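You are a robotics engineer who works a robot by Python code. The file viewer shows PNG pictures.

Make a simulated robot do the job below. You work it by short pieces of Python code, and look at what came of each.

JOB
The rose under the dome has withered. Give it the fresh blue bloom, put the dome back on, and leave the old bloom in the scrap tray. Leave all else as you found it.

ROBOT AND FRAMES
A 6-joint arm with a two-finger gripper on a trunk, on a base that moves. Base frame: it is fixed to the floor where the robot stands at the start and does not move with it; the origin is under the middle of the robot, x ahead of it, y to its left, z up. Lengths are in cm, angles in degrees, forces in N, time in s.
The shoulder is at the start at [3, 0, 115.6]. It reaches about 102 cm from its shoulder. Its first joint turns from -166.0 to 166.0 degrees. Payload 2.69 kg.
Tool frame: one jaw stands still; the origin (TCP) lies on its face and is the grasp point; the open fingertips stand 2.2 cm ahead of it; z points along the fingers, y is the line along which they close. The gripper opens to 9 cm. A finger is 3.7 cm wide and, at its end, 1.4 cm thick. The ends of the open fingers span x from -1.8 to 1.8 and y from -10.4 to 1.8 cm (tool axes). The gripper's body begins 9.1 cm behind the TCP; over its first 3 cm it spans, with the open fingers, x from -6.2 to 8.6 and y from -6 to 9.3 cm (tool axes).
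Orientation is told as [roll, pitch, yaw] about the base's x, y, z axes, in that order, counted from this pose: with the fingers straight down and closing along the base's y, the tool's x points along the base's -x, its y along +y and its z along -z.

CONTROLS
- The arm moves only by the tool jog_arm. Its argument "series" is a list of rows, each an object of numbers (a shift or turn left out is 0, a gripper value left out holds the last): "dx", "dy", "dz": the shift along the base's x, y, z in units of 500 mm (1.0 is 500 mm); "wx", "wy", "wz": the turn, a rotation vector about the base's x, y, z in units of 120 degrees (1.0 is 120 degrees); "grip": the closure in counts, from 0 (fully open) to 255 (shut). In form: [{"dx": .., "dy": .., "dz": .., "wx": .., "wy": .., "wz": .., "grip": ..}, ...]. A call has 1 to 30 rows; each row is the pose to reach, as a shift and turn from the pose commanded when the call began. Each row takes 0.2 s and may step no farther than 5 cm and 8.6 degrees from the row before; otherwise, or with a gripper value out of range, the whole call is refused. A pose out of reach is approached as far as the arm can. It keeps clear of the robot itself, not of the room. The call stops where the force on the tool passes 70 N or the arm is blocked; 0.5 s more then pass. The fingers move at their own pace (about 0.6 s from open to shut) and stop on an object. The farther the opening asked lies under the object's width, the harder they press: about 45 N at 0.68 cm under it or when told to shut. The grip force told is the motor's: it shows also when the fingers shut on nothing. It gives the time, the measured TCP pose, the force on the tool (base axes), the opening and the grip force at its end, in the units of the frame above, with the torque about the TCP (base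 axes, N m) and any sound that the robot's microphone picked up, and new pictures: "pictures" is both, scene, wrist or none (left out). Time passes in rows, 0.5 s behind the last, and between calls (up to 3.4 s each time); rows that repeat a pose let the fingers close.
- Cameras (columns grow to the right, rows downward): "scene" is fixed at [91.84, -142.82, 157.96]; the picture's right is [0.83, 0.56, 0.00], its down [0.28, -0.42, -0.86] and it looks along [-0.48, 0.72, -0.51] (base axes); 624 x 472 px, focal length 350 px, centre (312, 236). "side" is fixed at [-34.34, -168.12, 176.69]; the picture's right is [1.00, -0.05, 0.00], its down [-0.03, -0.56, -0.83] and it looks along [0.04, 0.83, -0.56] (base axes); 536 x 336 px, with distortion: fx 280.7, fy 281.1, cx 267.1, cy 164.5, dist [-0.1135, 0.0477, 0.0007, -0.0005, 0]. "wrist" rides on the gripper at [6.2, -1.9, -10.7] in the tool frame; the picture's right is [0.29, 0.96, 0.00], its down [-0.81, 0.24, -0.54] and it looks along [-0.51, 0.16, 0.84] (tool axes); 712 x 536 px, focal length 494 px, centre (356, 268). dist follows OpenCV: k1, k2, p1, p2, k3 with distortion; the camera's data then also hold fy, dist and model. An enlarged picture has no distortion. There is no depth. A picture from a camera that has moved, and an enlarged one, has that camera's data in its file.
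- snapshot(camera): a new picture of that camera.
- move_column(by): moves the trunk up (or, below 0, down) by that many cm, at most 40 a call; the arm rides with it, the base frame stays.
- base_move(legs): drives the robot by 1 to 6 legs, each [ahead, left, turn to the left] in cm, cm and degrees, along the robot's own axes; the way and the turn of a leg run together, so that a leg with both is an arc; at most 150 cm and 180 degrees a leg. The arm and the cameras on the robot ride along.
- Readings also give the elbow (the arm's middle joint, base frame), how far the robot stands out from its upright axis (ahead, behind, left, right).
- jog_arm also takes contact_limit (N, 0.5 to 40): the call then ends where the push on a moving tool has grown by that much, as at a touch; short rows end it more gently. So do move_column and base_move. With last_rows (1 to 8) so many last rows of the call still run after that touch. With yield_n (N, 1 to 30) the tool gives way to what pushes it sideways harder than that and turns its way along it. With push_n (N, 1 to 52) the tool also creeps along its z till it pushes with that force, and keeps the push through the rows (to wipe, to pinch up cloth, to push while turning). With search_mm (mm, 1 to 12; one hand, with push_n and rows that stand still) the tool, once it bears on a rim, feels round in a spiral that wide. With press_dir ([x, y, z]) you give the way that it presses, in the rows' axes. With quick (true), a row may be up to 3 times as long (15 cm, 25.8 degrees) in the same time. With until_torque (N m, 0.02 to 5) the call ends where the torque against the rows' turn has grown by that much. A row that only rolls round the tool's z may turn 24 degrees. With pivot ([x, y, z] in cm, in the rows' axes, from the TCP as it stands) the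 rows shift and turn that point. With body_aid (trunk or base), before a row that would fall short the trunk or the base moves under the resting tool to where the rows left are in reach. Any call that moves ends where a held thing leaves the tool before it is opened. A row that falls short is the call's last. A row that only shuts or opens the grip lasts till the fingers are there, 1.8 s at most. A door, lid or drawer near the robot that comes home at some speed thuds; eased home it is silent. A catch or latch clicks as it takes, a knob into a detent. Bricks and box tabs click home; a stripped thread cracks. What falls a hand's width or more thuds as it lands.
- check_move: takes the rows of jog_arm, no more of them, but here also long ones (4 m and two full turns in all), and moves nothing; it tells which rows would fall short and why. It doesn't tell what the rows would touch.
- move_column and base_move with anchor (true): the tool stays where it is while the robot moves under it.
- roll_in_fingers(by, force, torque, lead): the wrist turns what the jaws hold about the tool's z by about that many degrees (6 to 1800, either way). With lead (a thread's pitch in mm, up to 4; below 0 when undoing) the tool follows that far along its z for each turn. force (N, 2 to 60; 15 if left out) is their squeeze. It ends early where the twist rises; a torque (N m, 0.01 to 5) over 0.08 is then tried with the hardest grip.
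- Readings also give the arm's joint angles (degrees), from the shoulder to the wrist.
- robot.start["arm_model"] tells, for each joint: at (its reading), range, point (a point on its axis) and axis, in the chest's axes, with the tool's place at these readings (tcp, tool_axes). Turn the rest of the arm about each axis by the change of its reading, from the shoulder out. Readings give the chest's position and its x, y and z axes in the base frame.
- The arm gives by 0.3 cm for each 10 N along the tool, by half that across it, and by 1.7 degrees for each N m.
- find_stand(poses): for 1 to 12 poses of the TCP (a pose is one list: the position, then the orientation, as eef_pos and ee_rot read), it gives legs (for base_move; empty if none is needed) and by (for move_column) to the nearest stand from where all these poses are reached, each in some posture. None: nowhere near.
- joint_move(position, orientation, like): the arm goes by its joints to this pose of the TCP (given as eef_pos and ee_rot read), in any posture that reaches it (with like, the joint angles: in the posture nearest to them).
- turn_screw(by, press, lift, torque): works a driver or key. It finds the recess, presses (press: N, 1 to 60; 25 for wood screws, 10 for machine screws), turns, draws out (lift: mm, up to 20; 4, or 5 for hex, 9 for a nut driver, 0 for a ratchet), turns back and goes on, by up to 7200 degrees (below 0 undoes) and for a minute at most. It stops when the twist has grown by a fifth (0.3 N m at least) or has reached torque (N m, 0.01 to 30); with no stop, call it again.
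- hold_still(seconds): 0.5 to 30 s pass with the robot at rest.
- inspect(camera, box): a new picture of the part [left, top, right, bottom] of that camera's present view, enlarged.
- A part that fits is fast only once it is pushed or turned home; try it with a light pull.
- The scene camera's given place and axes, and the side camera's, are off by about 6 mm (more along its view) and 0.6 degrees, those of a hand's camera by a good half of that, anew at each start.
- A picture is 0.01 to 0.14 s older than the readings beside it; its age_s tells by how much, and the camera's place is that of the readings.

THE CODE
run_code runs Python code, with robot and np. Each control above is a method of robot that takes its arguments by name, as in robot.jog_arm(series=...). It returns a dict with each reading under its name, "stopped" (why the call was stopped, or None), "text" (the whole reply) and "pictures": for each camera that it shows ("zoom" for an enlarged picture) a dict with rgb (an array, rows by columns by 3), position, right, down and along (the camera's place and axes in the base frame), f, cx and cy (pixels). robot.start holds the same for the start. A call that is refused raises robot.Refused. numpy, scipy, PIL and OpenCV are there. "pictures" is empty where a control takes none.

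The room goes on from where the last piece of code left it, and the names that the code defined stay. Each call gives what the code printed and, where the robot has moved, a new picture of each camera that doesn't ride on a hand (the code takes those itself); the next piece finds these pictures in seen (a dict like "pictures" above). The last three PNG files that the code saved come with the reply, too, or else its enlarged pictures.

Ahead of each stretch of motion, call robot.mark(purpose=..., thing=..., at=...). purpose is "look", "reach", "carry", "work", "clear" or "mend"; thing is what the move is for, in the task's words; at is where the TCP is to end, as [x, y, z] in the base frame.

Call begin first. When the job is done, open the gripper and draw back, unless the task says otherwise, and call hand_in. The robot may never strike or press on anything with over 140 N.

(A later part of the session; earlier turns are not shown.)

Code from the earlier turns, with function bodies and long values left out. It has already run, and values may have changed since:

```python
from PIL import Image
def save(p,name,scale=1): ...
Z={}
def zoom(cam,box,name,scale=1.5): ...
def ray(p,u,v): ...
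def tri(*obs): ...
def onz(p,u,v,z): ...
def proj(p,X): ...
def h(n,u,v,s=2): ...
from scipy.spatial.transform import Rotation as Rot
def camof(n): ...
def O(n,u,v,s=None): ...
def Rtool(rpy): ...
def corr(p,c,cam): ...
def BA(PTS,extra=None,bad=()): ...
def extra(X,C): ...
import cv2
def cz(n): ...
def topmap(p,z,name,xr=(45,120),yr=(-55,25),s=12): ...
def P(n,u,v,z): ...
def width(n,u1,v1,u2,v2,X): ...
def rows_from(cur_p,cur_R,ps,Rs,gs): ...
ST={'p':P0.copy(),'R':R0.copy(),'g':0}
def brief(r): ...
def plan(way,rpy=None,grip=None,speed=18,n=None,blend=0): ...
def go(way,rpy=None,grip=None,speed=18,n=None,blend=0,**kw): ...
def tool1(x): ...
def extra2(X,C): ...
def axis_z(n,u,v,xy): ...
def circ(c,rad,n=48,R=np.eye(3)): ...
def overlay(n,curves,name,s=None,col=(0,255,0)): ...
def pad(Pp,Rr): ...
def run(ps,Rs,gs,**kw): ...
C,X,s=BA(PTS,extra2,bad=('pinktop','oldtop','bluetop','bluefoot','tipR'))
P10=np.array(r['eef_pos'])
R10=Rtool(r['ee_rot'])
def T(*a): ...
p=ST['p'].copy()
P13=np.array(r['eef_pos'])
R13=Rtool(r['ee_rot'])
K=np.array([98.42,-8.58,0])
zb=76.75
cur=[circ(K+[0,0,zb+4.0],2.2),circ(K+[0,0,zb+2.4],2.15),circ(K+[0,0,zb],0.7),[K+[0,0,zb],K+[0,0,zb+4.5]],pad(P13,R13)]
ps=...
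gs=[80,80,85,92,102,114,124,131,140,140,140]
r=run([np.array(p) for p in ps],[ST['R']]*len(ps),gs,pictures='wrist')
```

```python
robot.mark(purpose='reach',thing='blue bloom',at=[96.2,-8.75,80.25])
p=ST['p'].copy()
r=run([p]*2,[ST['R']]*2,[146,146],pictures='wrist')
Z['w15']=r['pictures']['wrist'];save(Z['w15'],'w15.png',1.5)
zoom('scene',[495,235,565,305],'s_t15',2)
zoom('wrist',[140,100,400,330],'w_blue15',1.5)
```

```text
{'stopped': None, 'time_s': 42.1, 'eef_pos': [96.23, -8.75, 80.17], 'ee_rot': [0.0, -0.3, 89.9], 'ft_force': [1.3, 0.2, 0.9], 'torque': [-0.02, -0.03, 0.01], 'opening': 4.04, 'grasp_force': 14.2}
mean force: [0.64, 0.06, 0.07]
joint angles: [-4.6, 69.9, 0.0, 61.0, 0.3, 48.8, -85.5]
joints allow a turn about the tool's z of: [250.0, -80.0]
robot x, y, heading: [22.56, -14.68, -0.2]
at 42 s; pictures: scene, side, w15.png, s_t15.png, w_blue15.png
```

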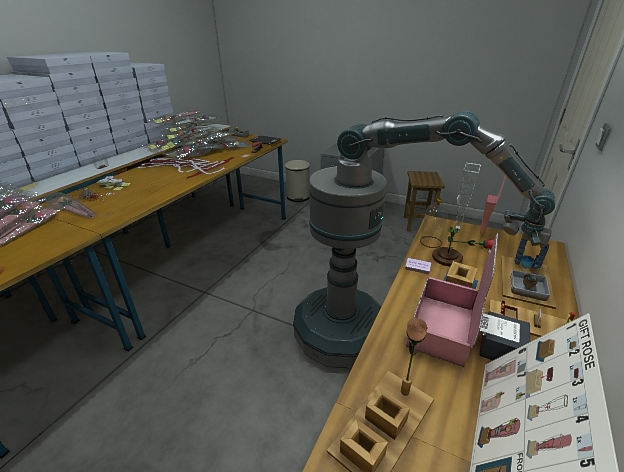

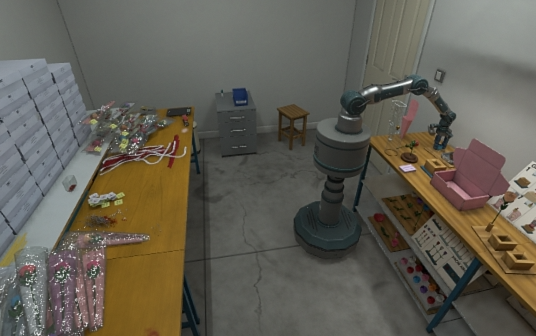

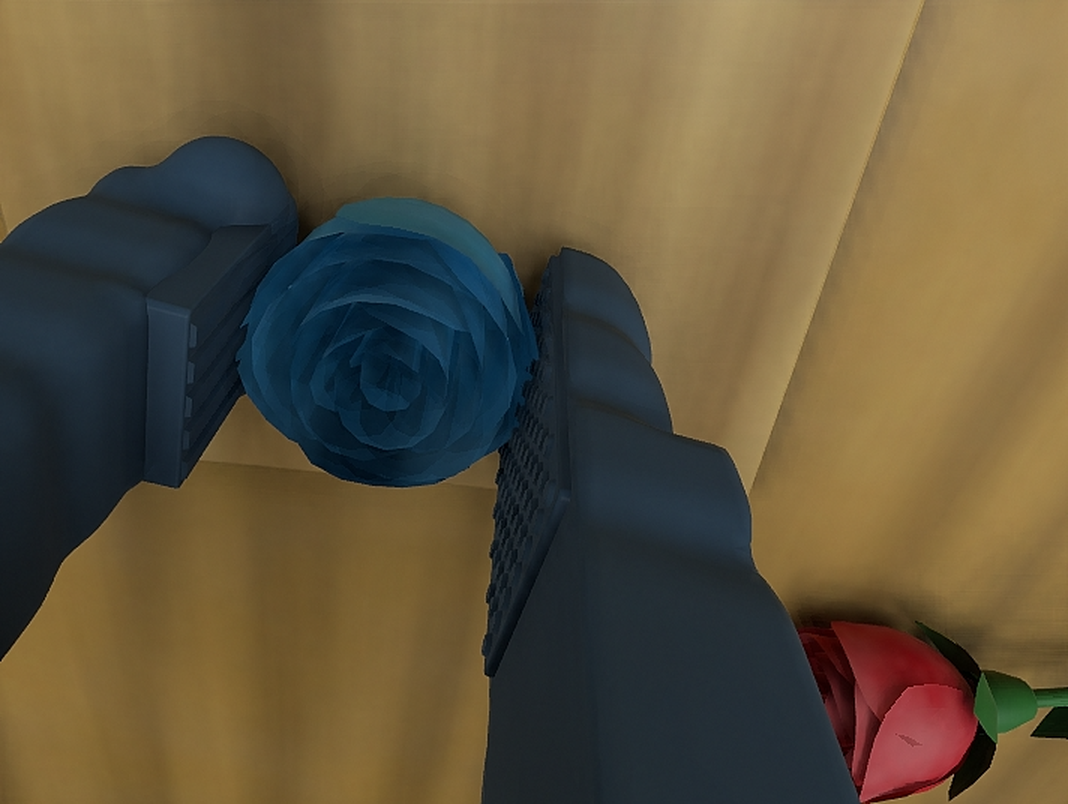

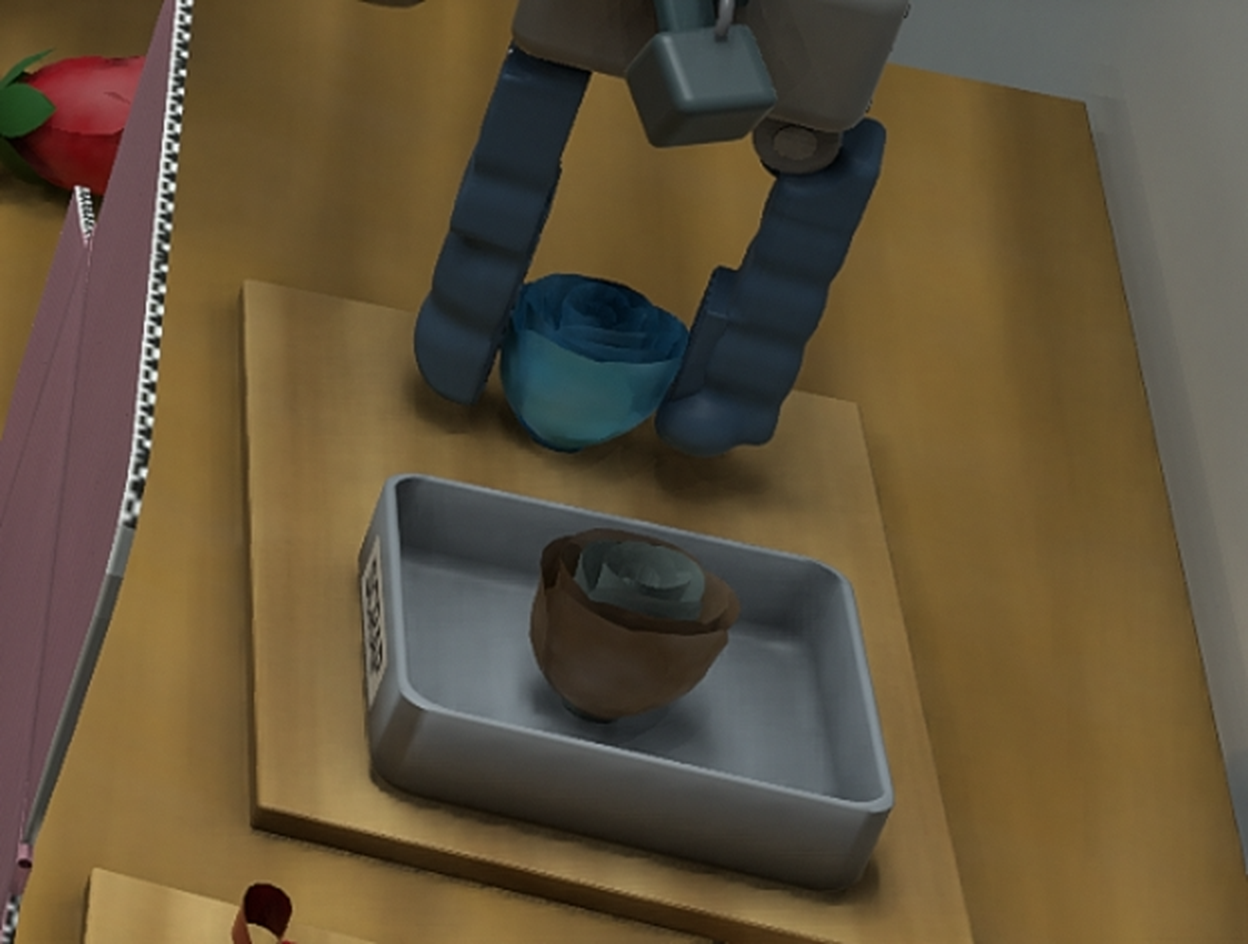

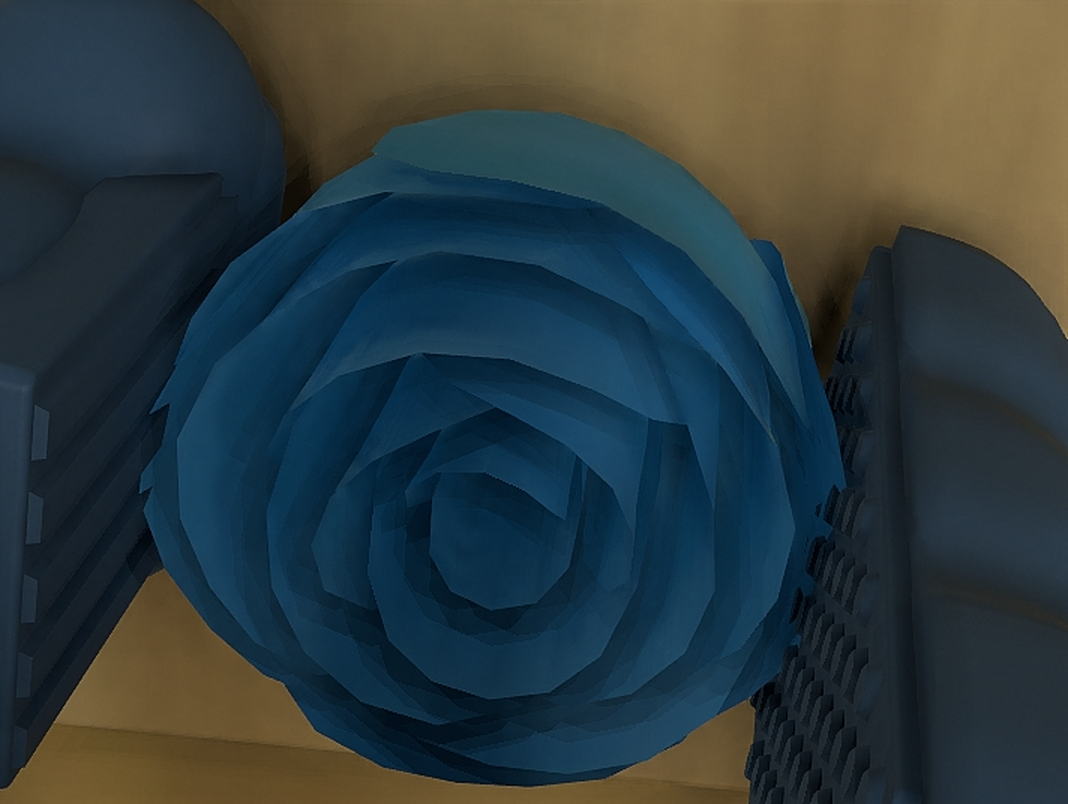

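```python
P15=np.array(r['eef_pos']);R15=Rtool(r['ee_rot'])
robot.mark(purpose='carry',thing='blue bloom',at=[69.38,-17.6,93.6])
r=go([[96.0,-8.8,86],[82,-14,96.2],[69.4,-17.55,96.6],[69.4,-17.55,93.6]],speed=15,blend=2.6,pictures='wrist')
Z['w16']=r['pictures']['wrist'];save(Z['w16'],'w16.png',1.5)
P16=np.array(r['eef_pos']);R16=Rtool(r['ee_rot'])
zoom('wrist',[140,100,400,330],'w_blue16',1.5)
zoom('scene',[440,208,470,238],'s_peg16',1.5)
zoom('side',[402,132,426,150],'d_peg16',1.5)
save(Z['w16'],'w16.png',1.5);save(Z['s_peg16'],'s_peg16.png',1.5);save(Z['d_peg16'],'d_peg16.png',1.5)
```

```text
{'stopped': None, 'time_s': 46.2, 'eef_pos': [69.4, -17.45, 93.67], 'ee_rot': [0.2, 0.0, 89.8], 'ft_force': [-0.3, -0.4, 0.5], 'torque': [0.01, -0.01, 0.02], 'opening': 4.04, 'grasp_force': 14.4}
joint angles: [4.0, 28.8, 0.0, 124.2, 0.0, 27.0, -93.9]
joints allow a turn about the tool's z of: [260.0, -80.0]
robot x, y, heading: [22.56, -14.68, -0.2]
at 46 s; pictures: scene, side, w16.png, s_peg16.png, d_peg16.png
```

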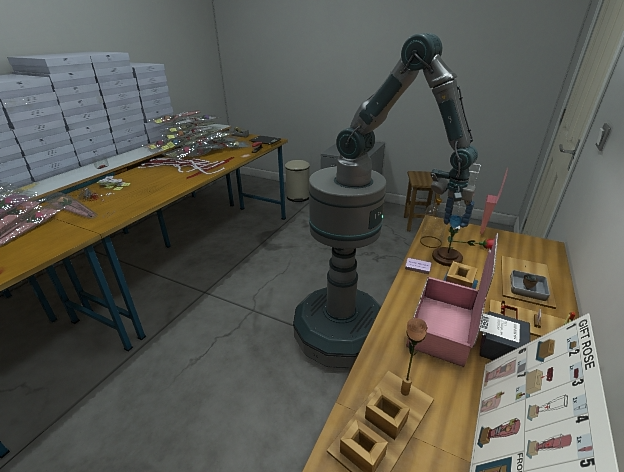

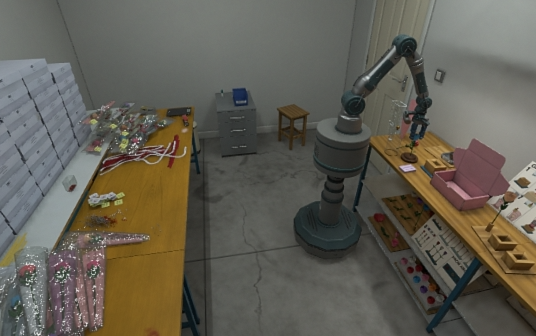

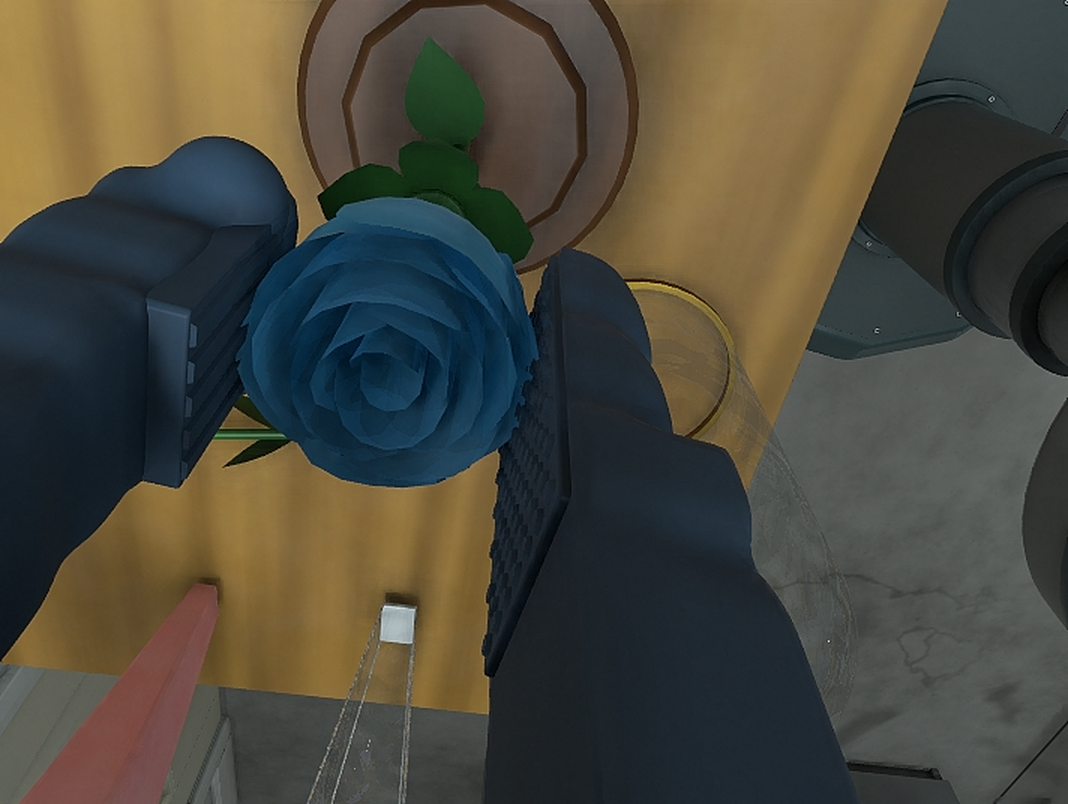

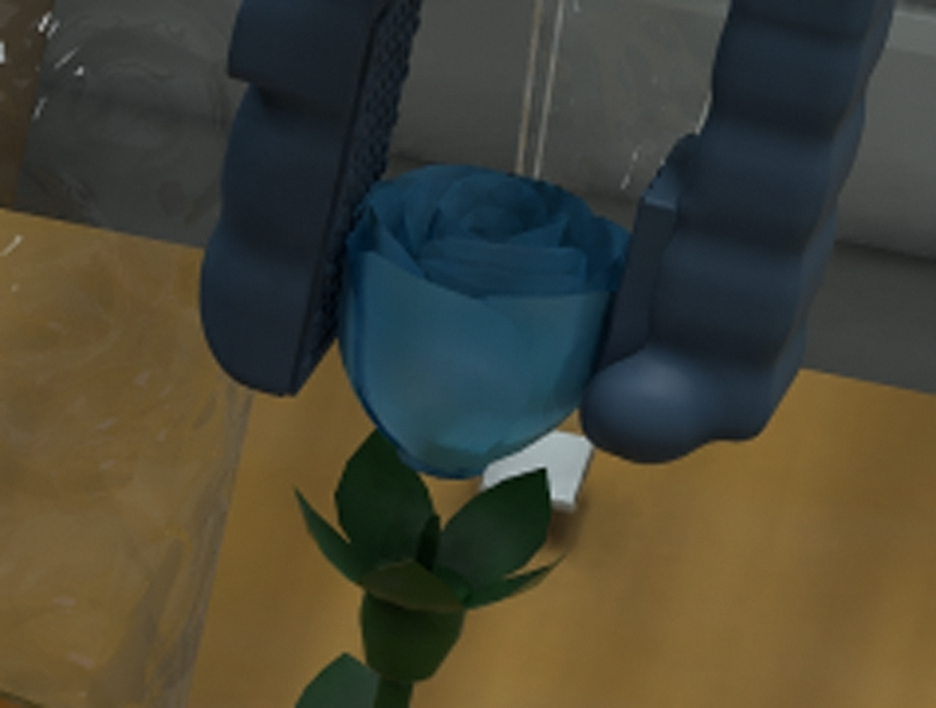

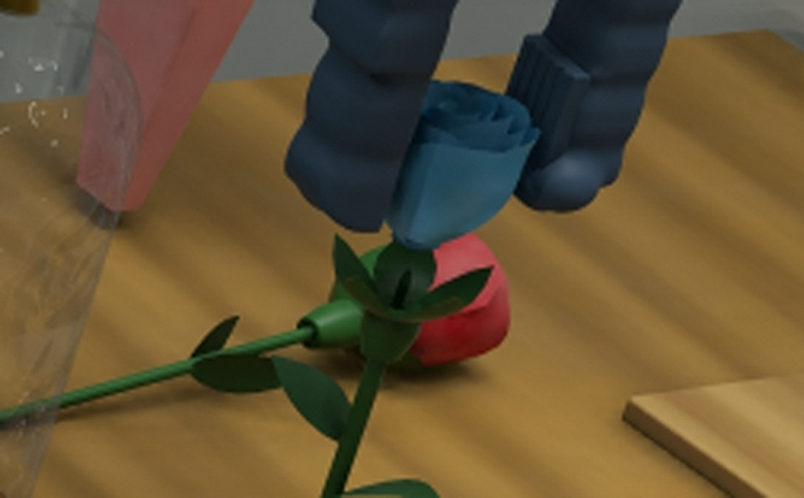

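```python
def overlay_crop(n,curves,name,box,s0=1.5,k=4,gain=1.8):
    p=cz(n);im=np.clip(np.asarray(p['rgb']).astype(float)*gain,0,255).astype(np.uint8)
    l,t,rr_,b=[int(v/s0) for v in box];im=im[t:b,l:rr_];im=cv2.resize(im,None,fx=k,fy=k,interpolation=cv2.INTER_CUBIC)
    for c in curves:
        uv=(proj(p,np.array(c))-[l,t]+.5)*k-.5
        cv2.polylines(im,[np.round(uv*16).astype(np.int32)],False,(255,255,0),1,cv2.LINE_AA,4)
    return im
PEG=np.array([71.55,-17.62,89.15])
print(T(('s_peg16',455,455,1.5),('d_peg16',417,235,1.5)))
def model(F): 
    F=np.array(F);return [circ(F,0.72),circ(F+[0,0,4.0],2.2),circ(F+[0,0,2.4],2.12),[PEG-[0,0,3],PEG+[0,0,6.5]],circ(PEG,0.1)]
a=overlay_crop('s_peg16',model([71.55,-17.55,90.25]),'',[280,140,660,700],k=2.4)
b=overlay_crop('d_peg16',model([71.55,-17.55,90.25]),'',[300,50,580,400],k=3.85)
hh=min(a.shape[0],b.shape[0]);Image.fromarray(np.hstack([a[:hh],b[:hh]])).save('o1.png')
a=overlay_crop('s_peg',model([71.55,-17.62,91.4]),'',[280,90,660,650],k=2.4)
b=overlay_crop('d_peg',model([71.55,-17.62,91.4]),'',[300,30,580,380],k=3.85)
hh=min(a.shape[0],b.shape[0]);Image.fromarray(np.hstack([a[:hh],b[:hh]])).save('o2.png')
# in-hand comparison by the wrist camera
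for n,Pp,Rr,uv,zt in(('w_old10',P10,R10,(505,502),91.4+4.3),('w_blue16',P16,R16,(502,541),90.25+4.3)):
    x=P(n,*uv,zt);print(n,x,Rr.T@(x-Pp))
print(P('w_old10',604,128,88.1),P('w16',431,220,88.1))
save(Z['w_blue16'],'o3.png',1.5)
```

```text
(array([ 71.61, -17.37,  90.31]), [0.0, 0.0])
w_old10 [ 71.22 -17.66  95.7 ] [ 0.02 -1.88 -0.59]
w_blue16 [ 71.32 -17.44  94.55] [-0.02 -1.92 -0.89]
[ 71.47 -17.62  88.1 ] [ 71.56 -17.68  88.1 ]
at 46 s; pictures: o1.png, o2.png, o3.png
```

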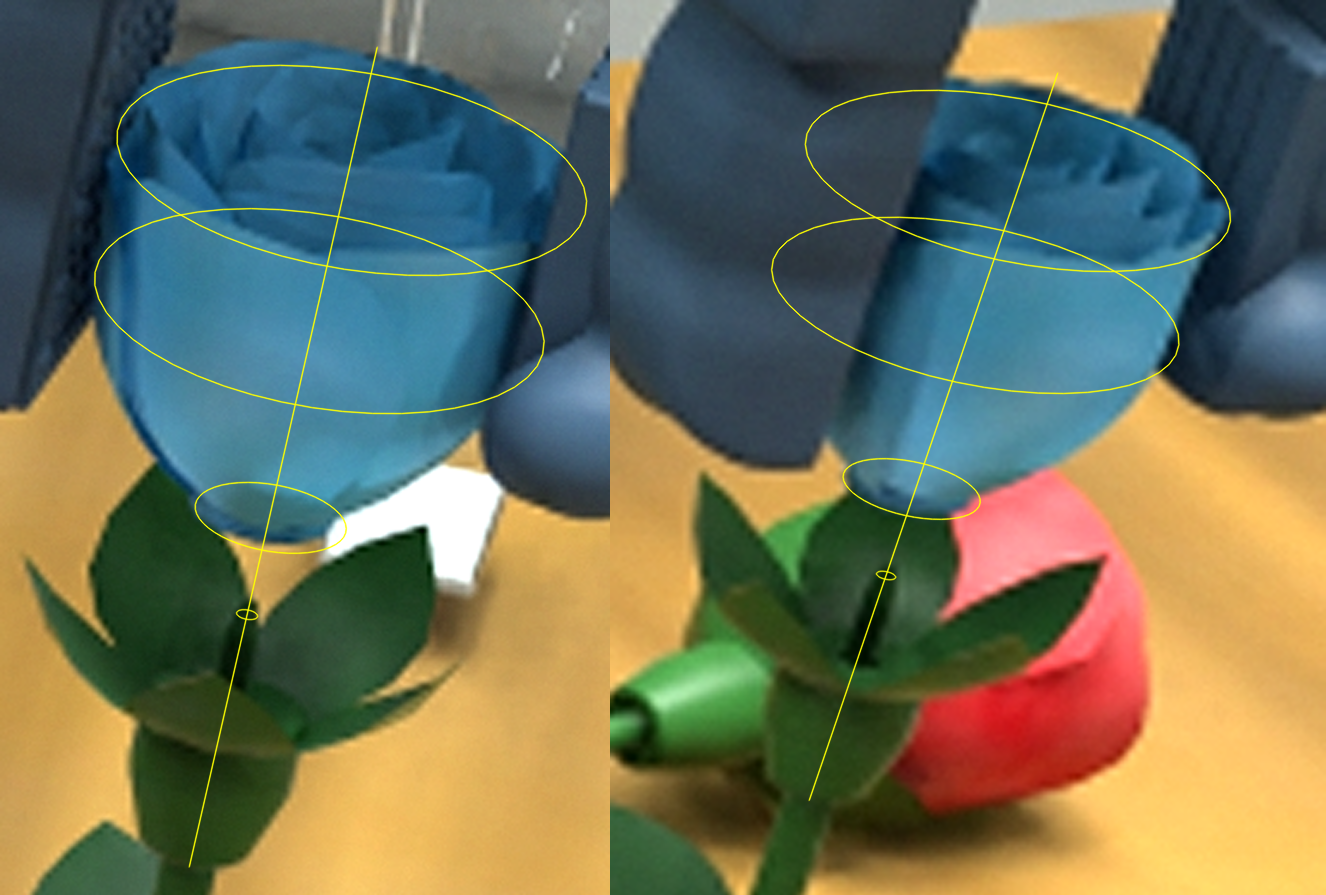

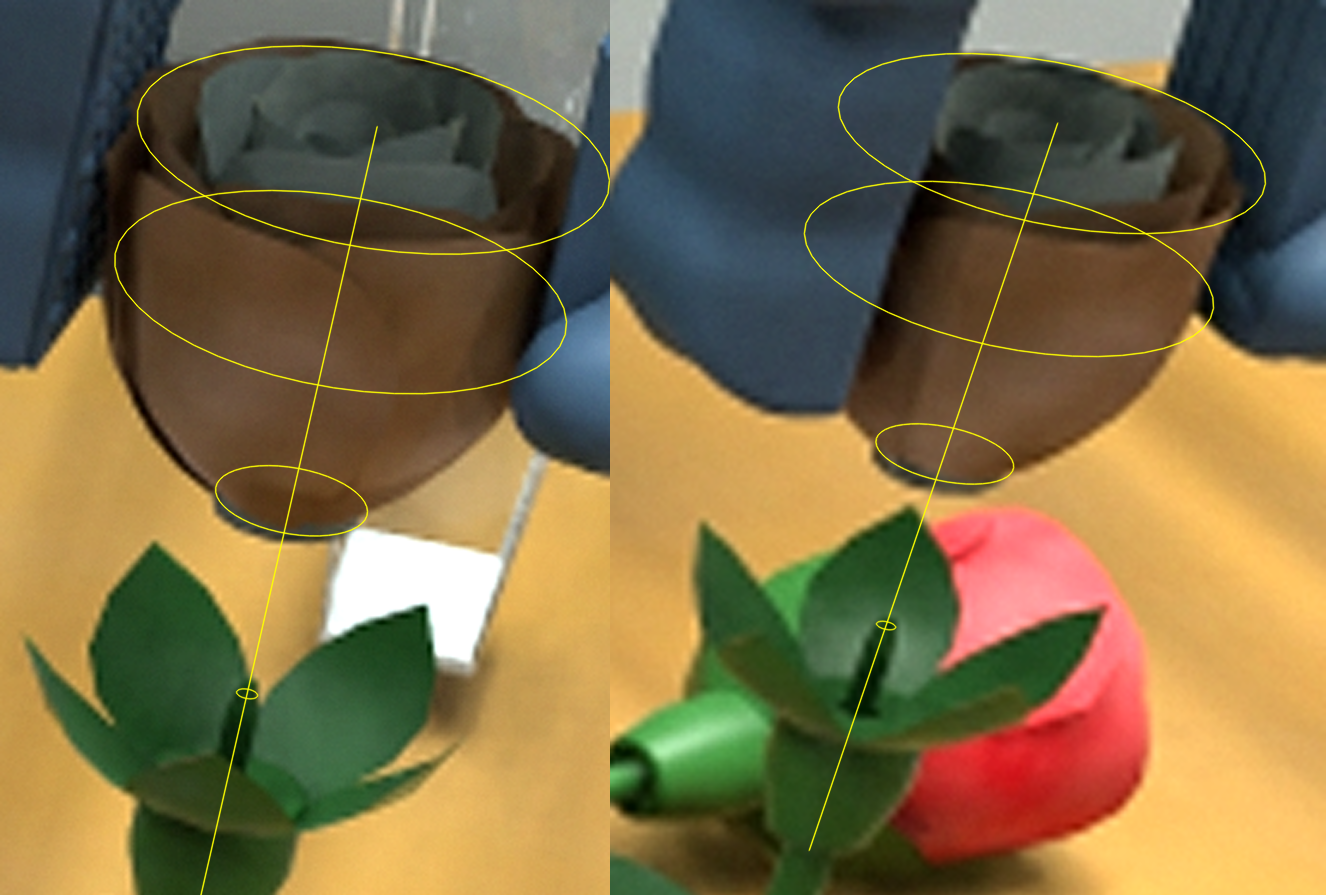

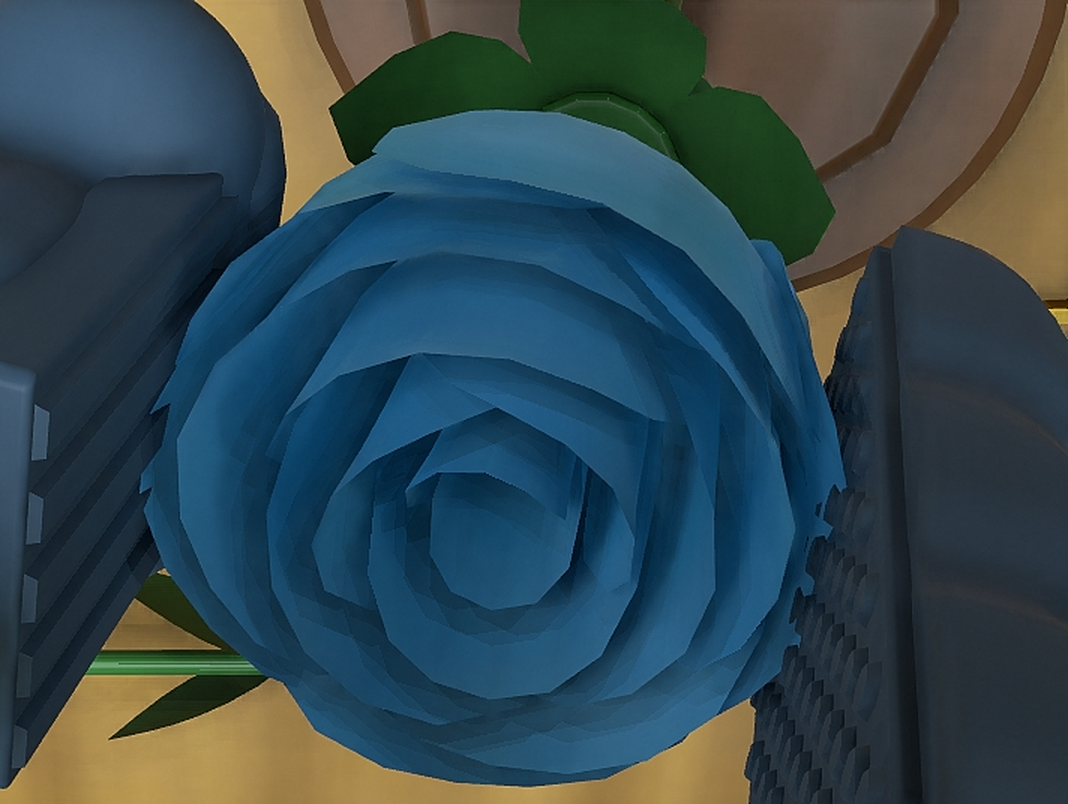

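```python
robot.mark(purpose='carry',thing='blue bloom',at=[69.53,-17.65,92.95])
Rn=Rot.from_rotvec([0,np.radians(2.7),0]).as_matrix()@ST['R']
rpy=Rot.from_matrix(Rn@np.diag([-1,1,-1.])).as_euler('xyz',degrees=True);print(rpy)
r=go([[69.53,-17.73,92.9]],rpy=rpy,n=4,pictures='wrist')
Z['w17']=r['pictures']['wrist']
P17=np.array(r['eef_pos']);R17=Rtool(r['ee_rot'])
zoom('wrist',[140,100,400,330],'w_blue17',1.5)
zoom('scene',[440,208,470,238],'s_peg17',1.5)
zoom('side',[402,132,426,150],'d_peg17',1.5)
Ft=R16.T@(np.array([71.58,-17.42,90.3])-P16);F17=P17+R17@Ft;print('foot by pose',F17)
print('top',P('w_blue17',502,541,F17[2]+4.3))
a=overlay_crop('s_peg17',model([71.55,-17.62,F17[2]]),'',[280,140,660,700],k=2.4)
b=overlay_crop('d_peg17',model([71.55,-17.62,F17[2]]),'',[300,50,580,400],k=3.85)
hh=min(a.shape[0],b.shape[0]);Image.fromarray(np.hstack([a[:hh],b[:hh]])).save('o1.png')
save(Z['w_blue17'],'o2.png',1.5);save(Z['w17'],'o3.png',1.5)
```

```text
[ 2.7  0.  90. ]
{'stopped': None, 'time_s': 47.3, 'eef_pos': [69.54, -17.81, 92.89], 'ee_rot': [2.9, -0.1, 89.9], 'ft_force': [0.4, 0.0, 1.0], 'torque': [-0.02, 0.04, -0.02], 'opening': 4.04, 'grasp_force': 14.7}
joint angles: [4.2, 30.8, 0.0, 122.0, -0.2, 29.8, -93.9]
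joints allow a turn about the tool's z of: [260.0, -80.0]
robot x, y, heading: [22.56, -14.68, -0.2]
foot by pose [ 71.56 -17.77  89.42]
top [ 71.49 -17.65  93.72]
at 47 s; pictures: scene, side, o1.png, o2.png, o3.png
```

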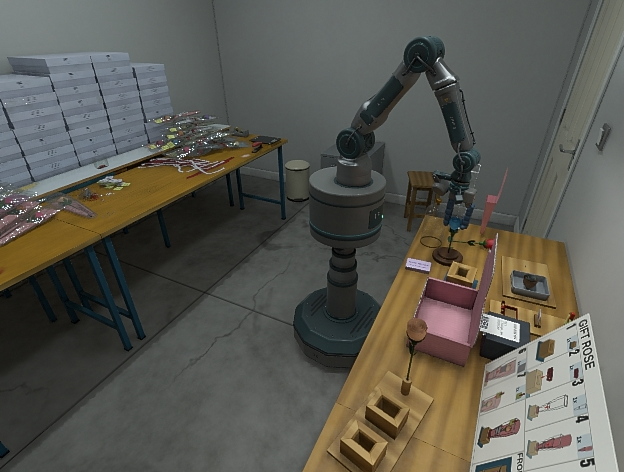

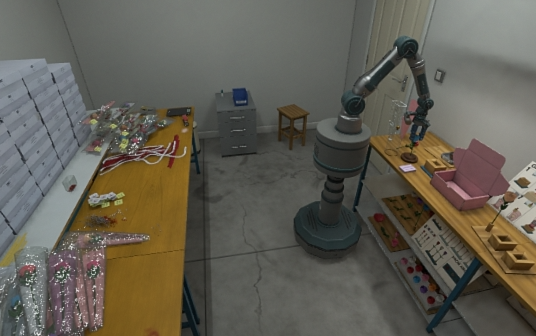

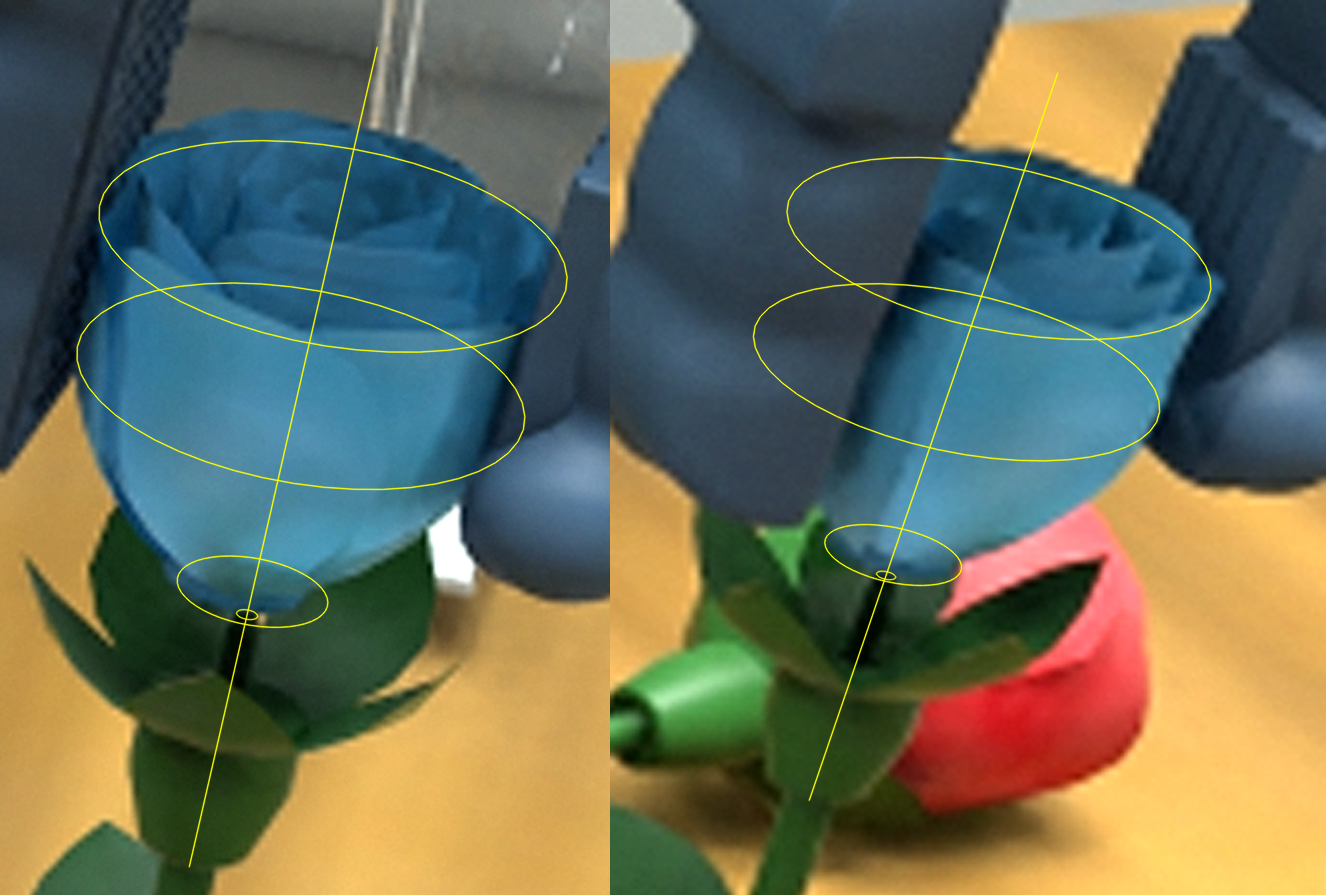

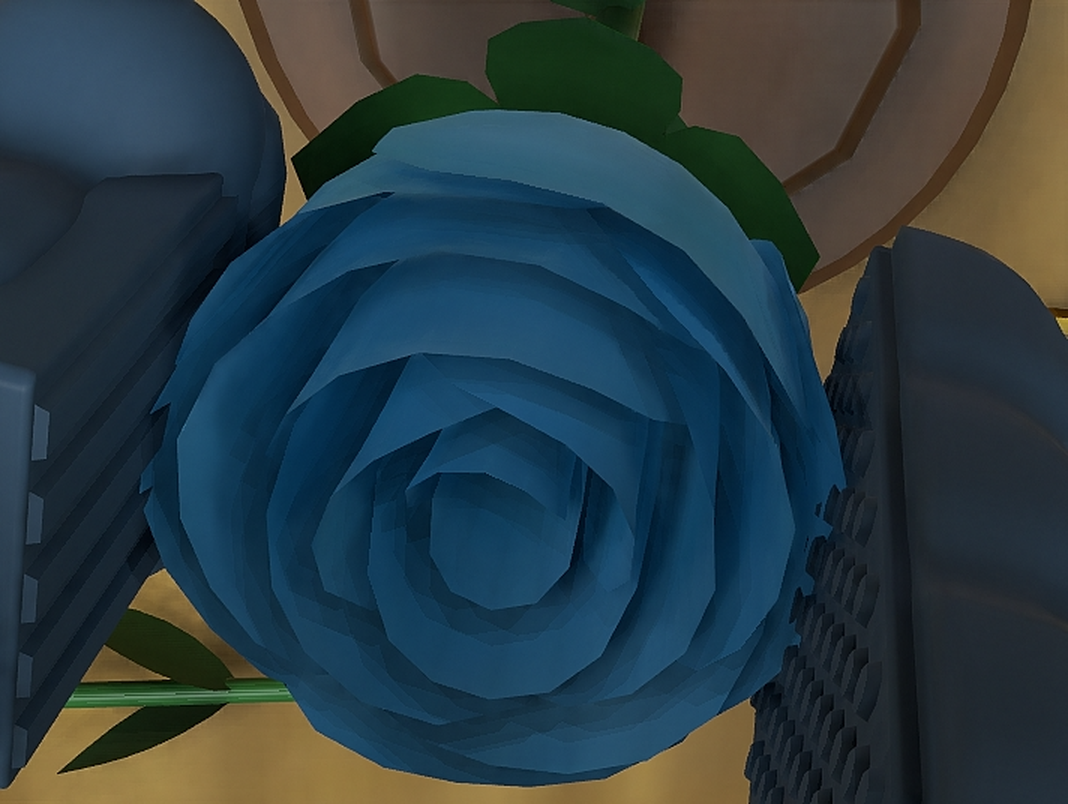

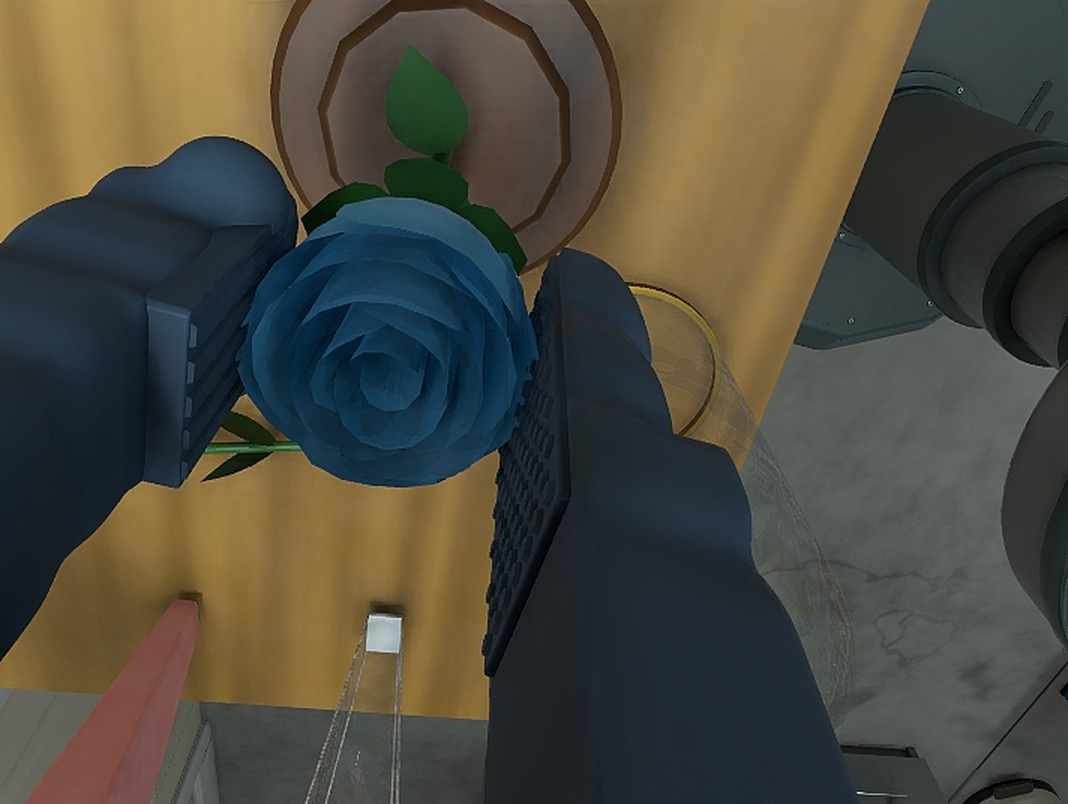

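```python
robot.mark(purpose='work',thing='blue bloom',at=[69.63,-17.7,91.4])
p=ST['p']+[0.1,0.04,0]
ps=[p+[0,0,-d] for d in (0.1,0.3,0.5,0.7,0.9,1.05,1.2,1.35,1.5,1.65,1.8)]
r=run(ps,[ST['R']]*len(ps),[None]*len(ps),contact_limit=5,pictures='wrist')
Z['w18']=r['pictures']['wrist']
P18=np.array(r['eef_pos']);R18=Rtool(r['ee_rot'])
zoom('wrist',[140,100,400,330],'w_blue18',1.5)
zoom('scene',[440,208,470,238],'s_peg18',1.5)
zoom('side',[402,132,426,150],'d_peg18',1.5)
F=P18+R18@Ft;print('foot by pose',F,ST['p'])
a=overlay_crop('s_peg18',model([71.55,-17.62,88.1]),'',[280,140,660,700],k=2.4)
b=overlay_crop('d_peg18',model([71.55,-17.62,88.1]),'',[300,50,580,400],k=3.85)
hh=min(a.shape[0],b.shape[0]);Image.fromarray(np.hstack([a[:hh],b[:hh]])).save('o1.png')
save(Z['w_blue18'],'o2.png',1.5);save(Z['w18'],'o3.png',1.5)
```

```text
{'stopped': "stopped in row 8: the force on the tool changed by as much as was asked; the commanded pose now lies on the row's line, as far along as the tool got", 'time_s': 49.5, 'eef_pos': [69.64, -17.62, 91.88], 'ee_rot': [2.9, -0.2, 89.9], 'ft_force': [-0.4, 2.2, 1.2], 'torque': [0.04, 0.02, 0.04], 'opening': 4.04, 'grasp_force': 14.3}
joint angles: [4.1, 32.3, 0.0, 121.9, 0.0, 28.5, -94.0]
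joints allow a turn about the tool's z of: [260.0, -80.0]
robot x, y, heading: [22.56, -14.68, -0.2]
stopped in row 8: the force on the tool changed by as much as was asked; the commanded pose now lies on the row's line, as far along as the tool got
foot by pose [ 71.66 -17.57  88.41] [ 69.63 -17.69  91.88]
at 49 s; pictures: scene, side, o1.png, o2.png, o3.png
```

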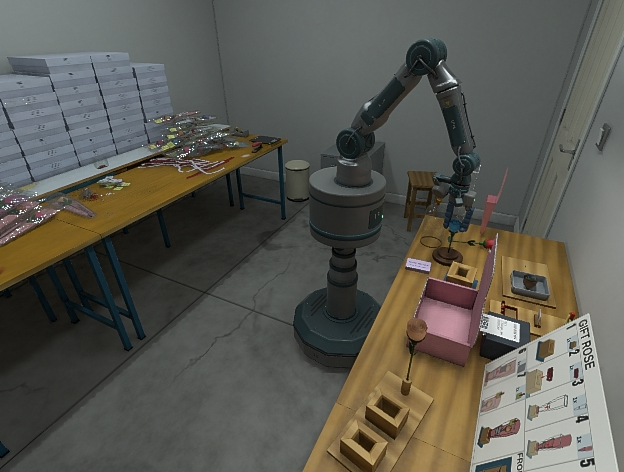

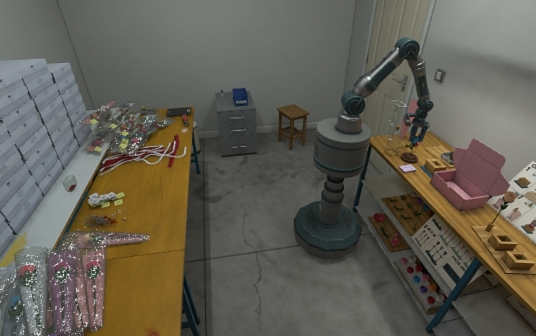

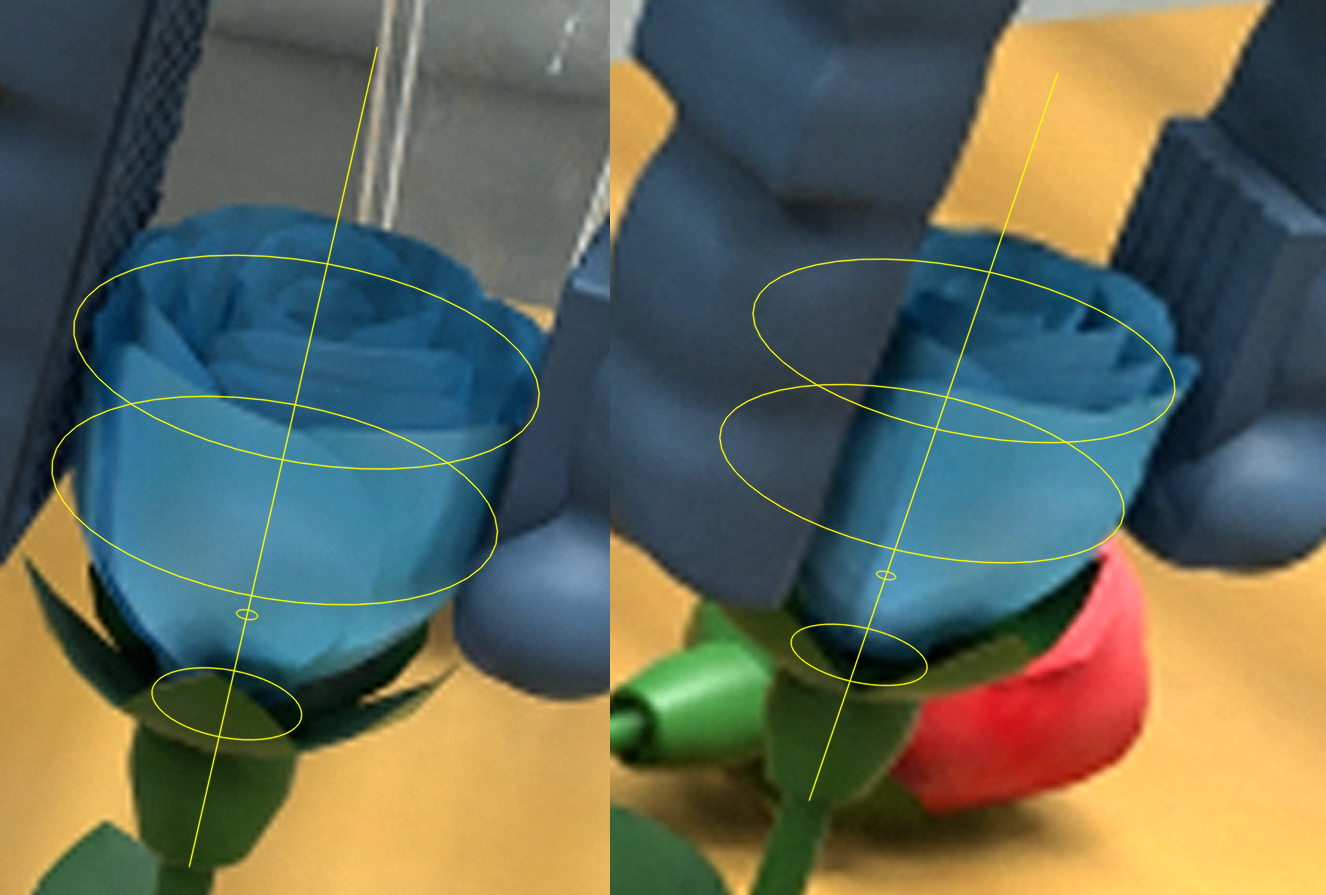

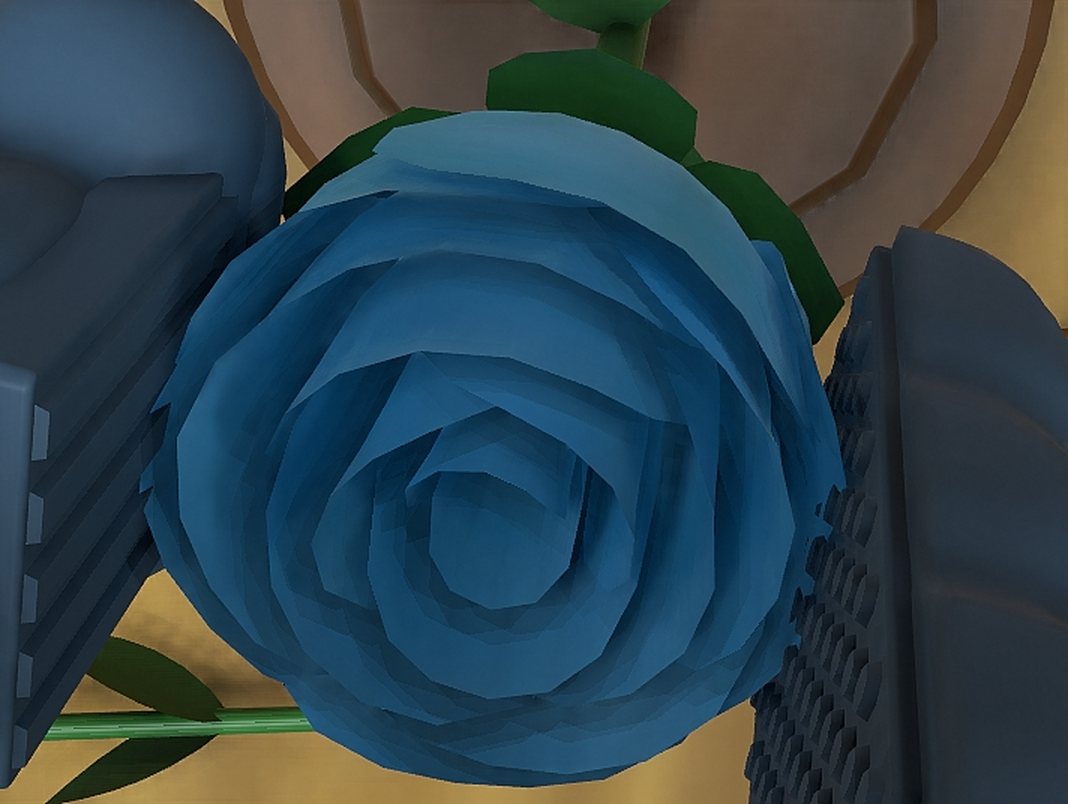

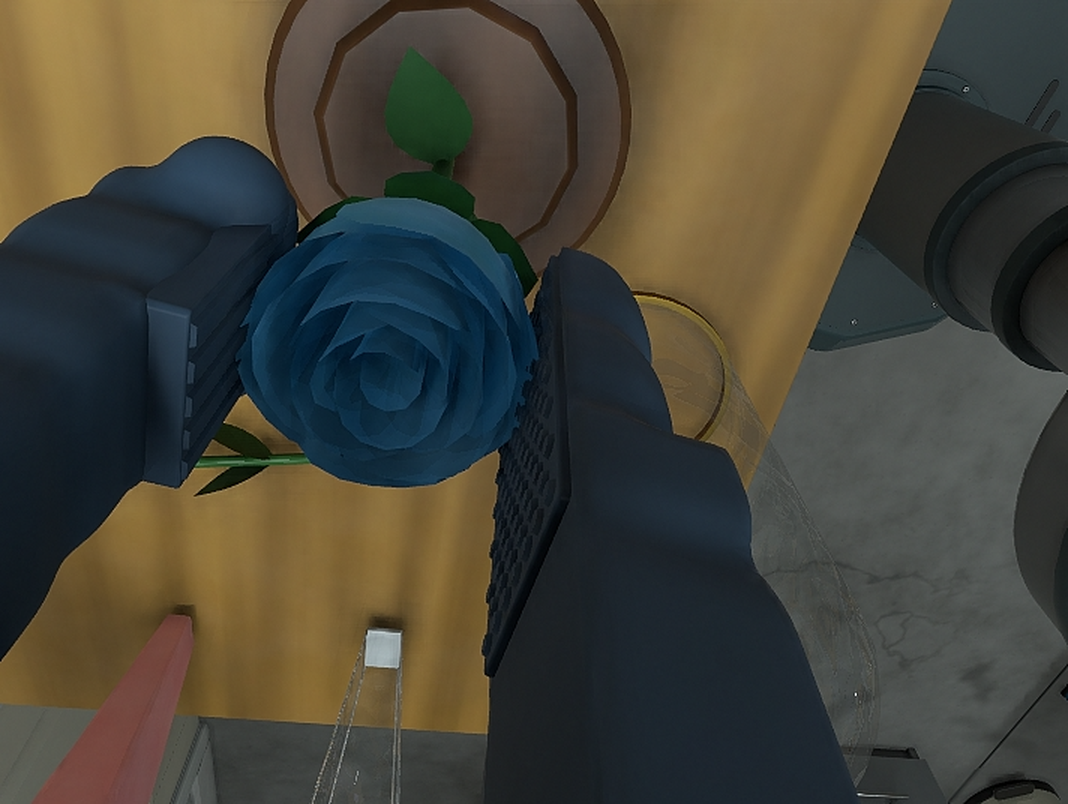

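```python
robot.mark(purpose='work',thing='blue bloom',at=[69.62,-17.62,91.5])
p=ST['p']+[-0.02,0.06,0]
ps=[p+[0,0,-d] for d in (0.1,0.2,0.3,0.4,0.5,0.6,0.7,0.8,0.9)]
r=run(ps,[ST['R']]*len(ps),[None]*len(ps),contact_limit=13,pictures='wrist')
def check(tag):
    Z['w'+tag]=r['pictures']['wrist']
    Pn=np.array(r['eef_pos']);Rn=Rtool(r['ee_rot'])
    zoom('wrist',[140,100,400,330],'w_blue'+tag,1.5)
    zoom('scene',[440,208,470,238],'s_peg'+tag,1.5)
    zoom('side',[402,132,426,150],'d_peg'+tag,1.5)
    print('foot by pose',Pn+Rn@Ft,ST['p'])
    a=overlay_crop('s_peg'+tag,model([71.55,-17.62,88.1]),'',[280,140,660,700],k=2.4)
    b=overlay_crop('d_peg'+tag,model([71.55,-17.62,88.1]),'',[300,50,580,400],k=3.85)
    hh=min(a.shape[0],b.shape[0]);Image.fromarray(np.hstack([a[:hh],b[:hh]])).save('o1.png')
    save(Z['w_blue'+tag],'o2.png',1.5);save(Z['w'+tag],'o3.png',1.5)
check('19')
```

```text
{'stopped': "stopped in row 6: the force on the tool changed by as much as was asked; the commanded pose now lies on the row's line, as far along as the tool got", 'time_s': 51.3, 'eef_pos': [69.65, -17.61, 91.88], 'ee_rot': [2.8, -0.1, 89.9], 'ft_force': [-0.5, 0.0, 1.9], 'torque': [-0.01, -0.02, -0.01], 'opening': 4.04, 'grasp_force': 14.0}
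joint angles: [4.0, 32.2, 0.0, 121.9, -0.2, 28.4, -93.7]
joints allow a turn about the tool's z of: [260.0, -80.0]
robot x, y, heading: [22.56, -14.68, -0.2]
stopped in row 6: the force on the tool changed by as much as was asked; the commanded pose now lies on the row's line, as far along as the tool got
foot by pose [ 71.67 -17.57  88.41] [ 69.62 -17.67  91.85]
at 51 s; pictures: scene, side, o1.png, o2.png, o3.png
```

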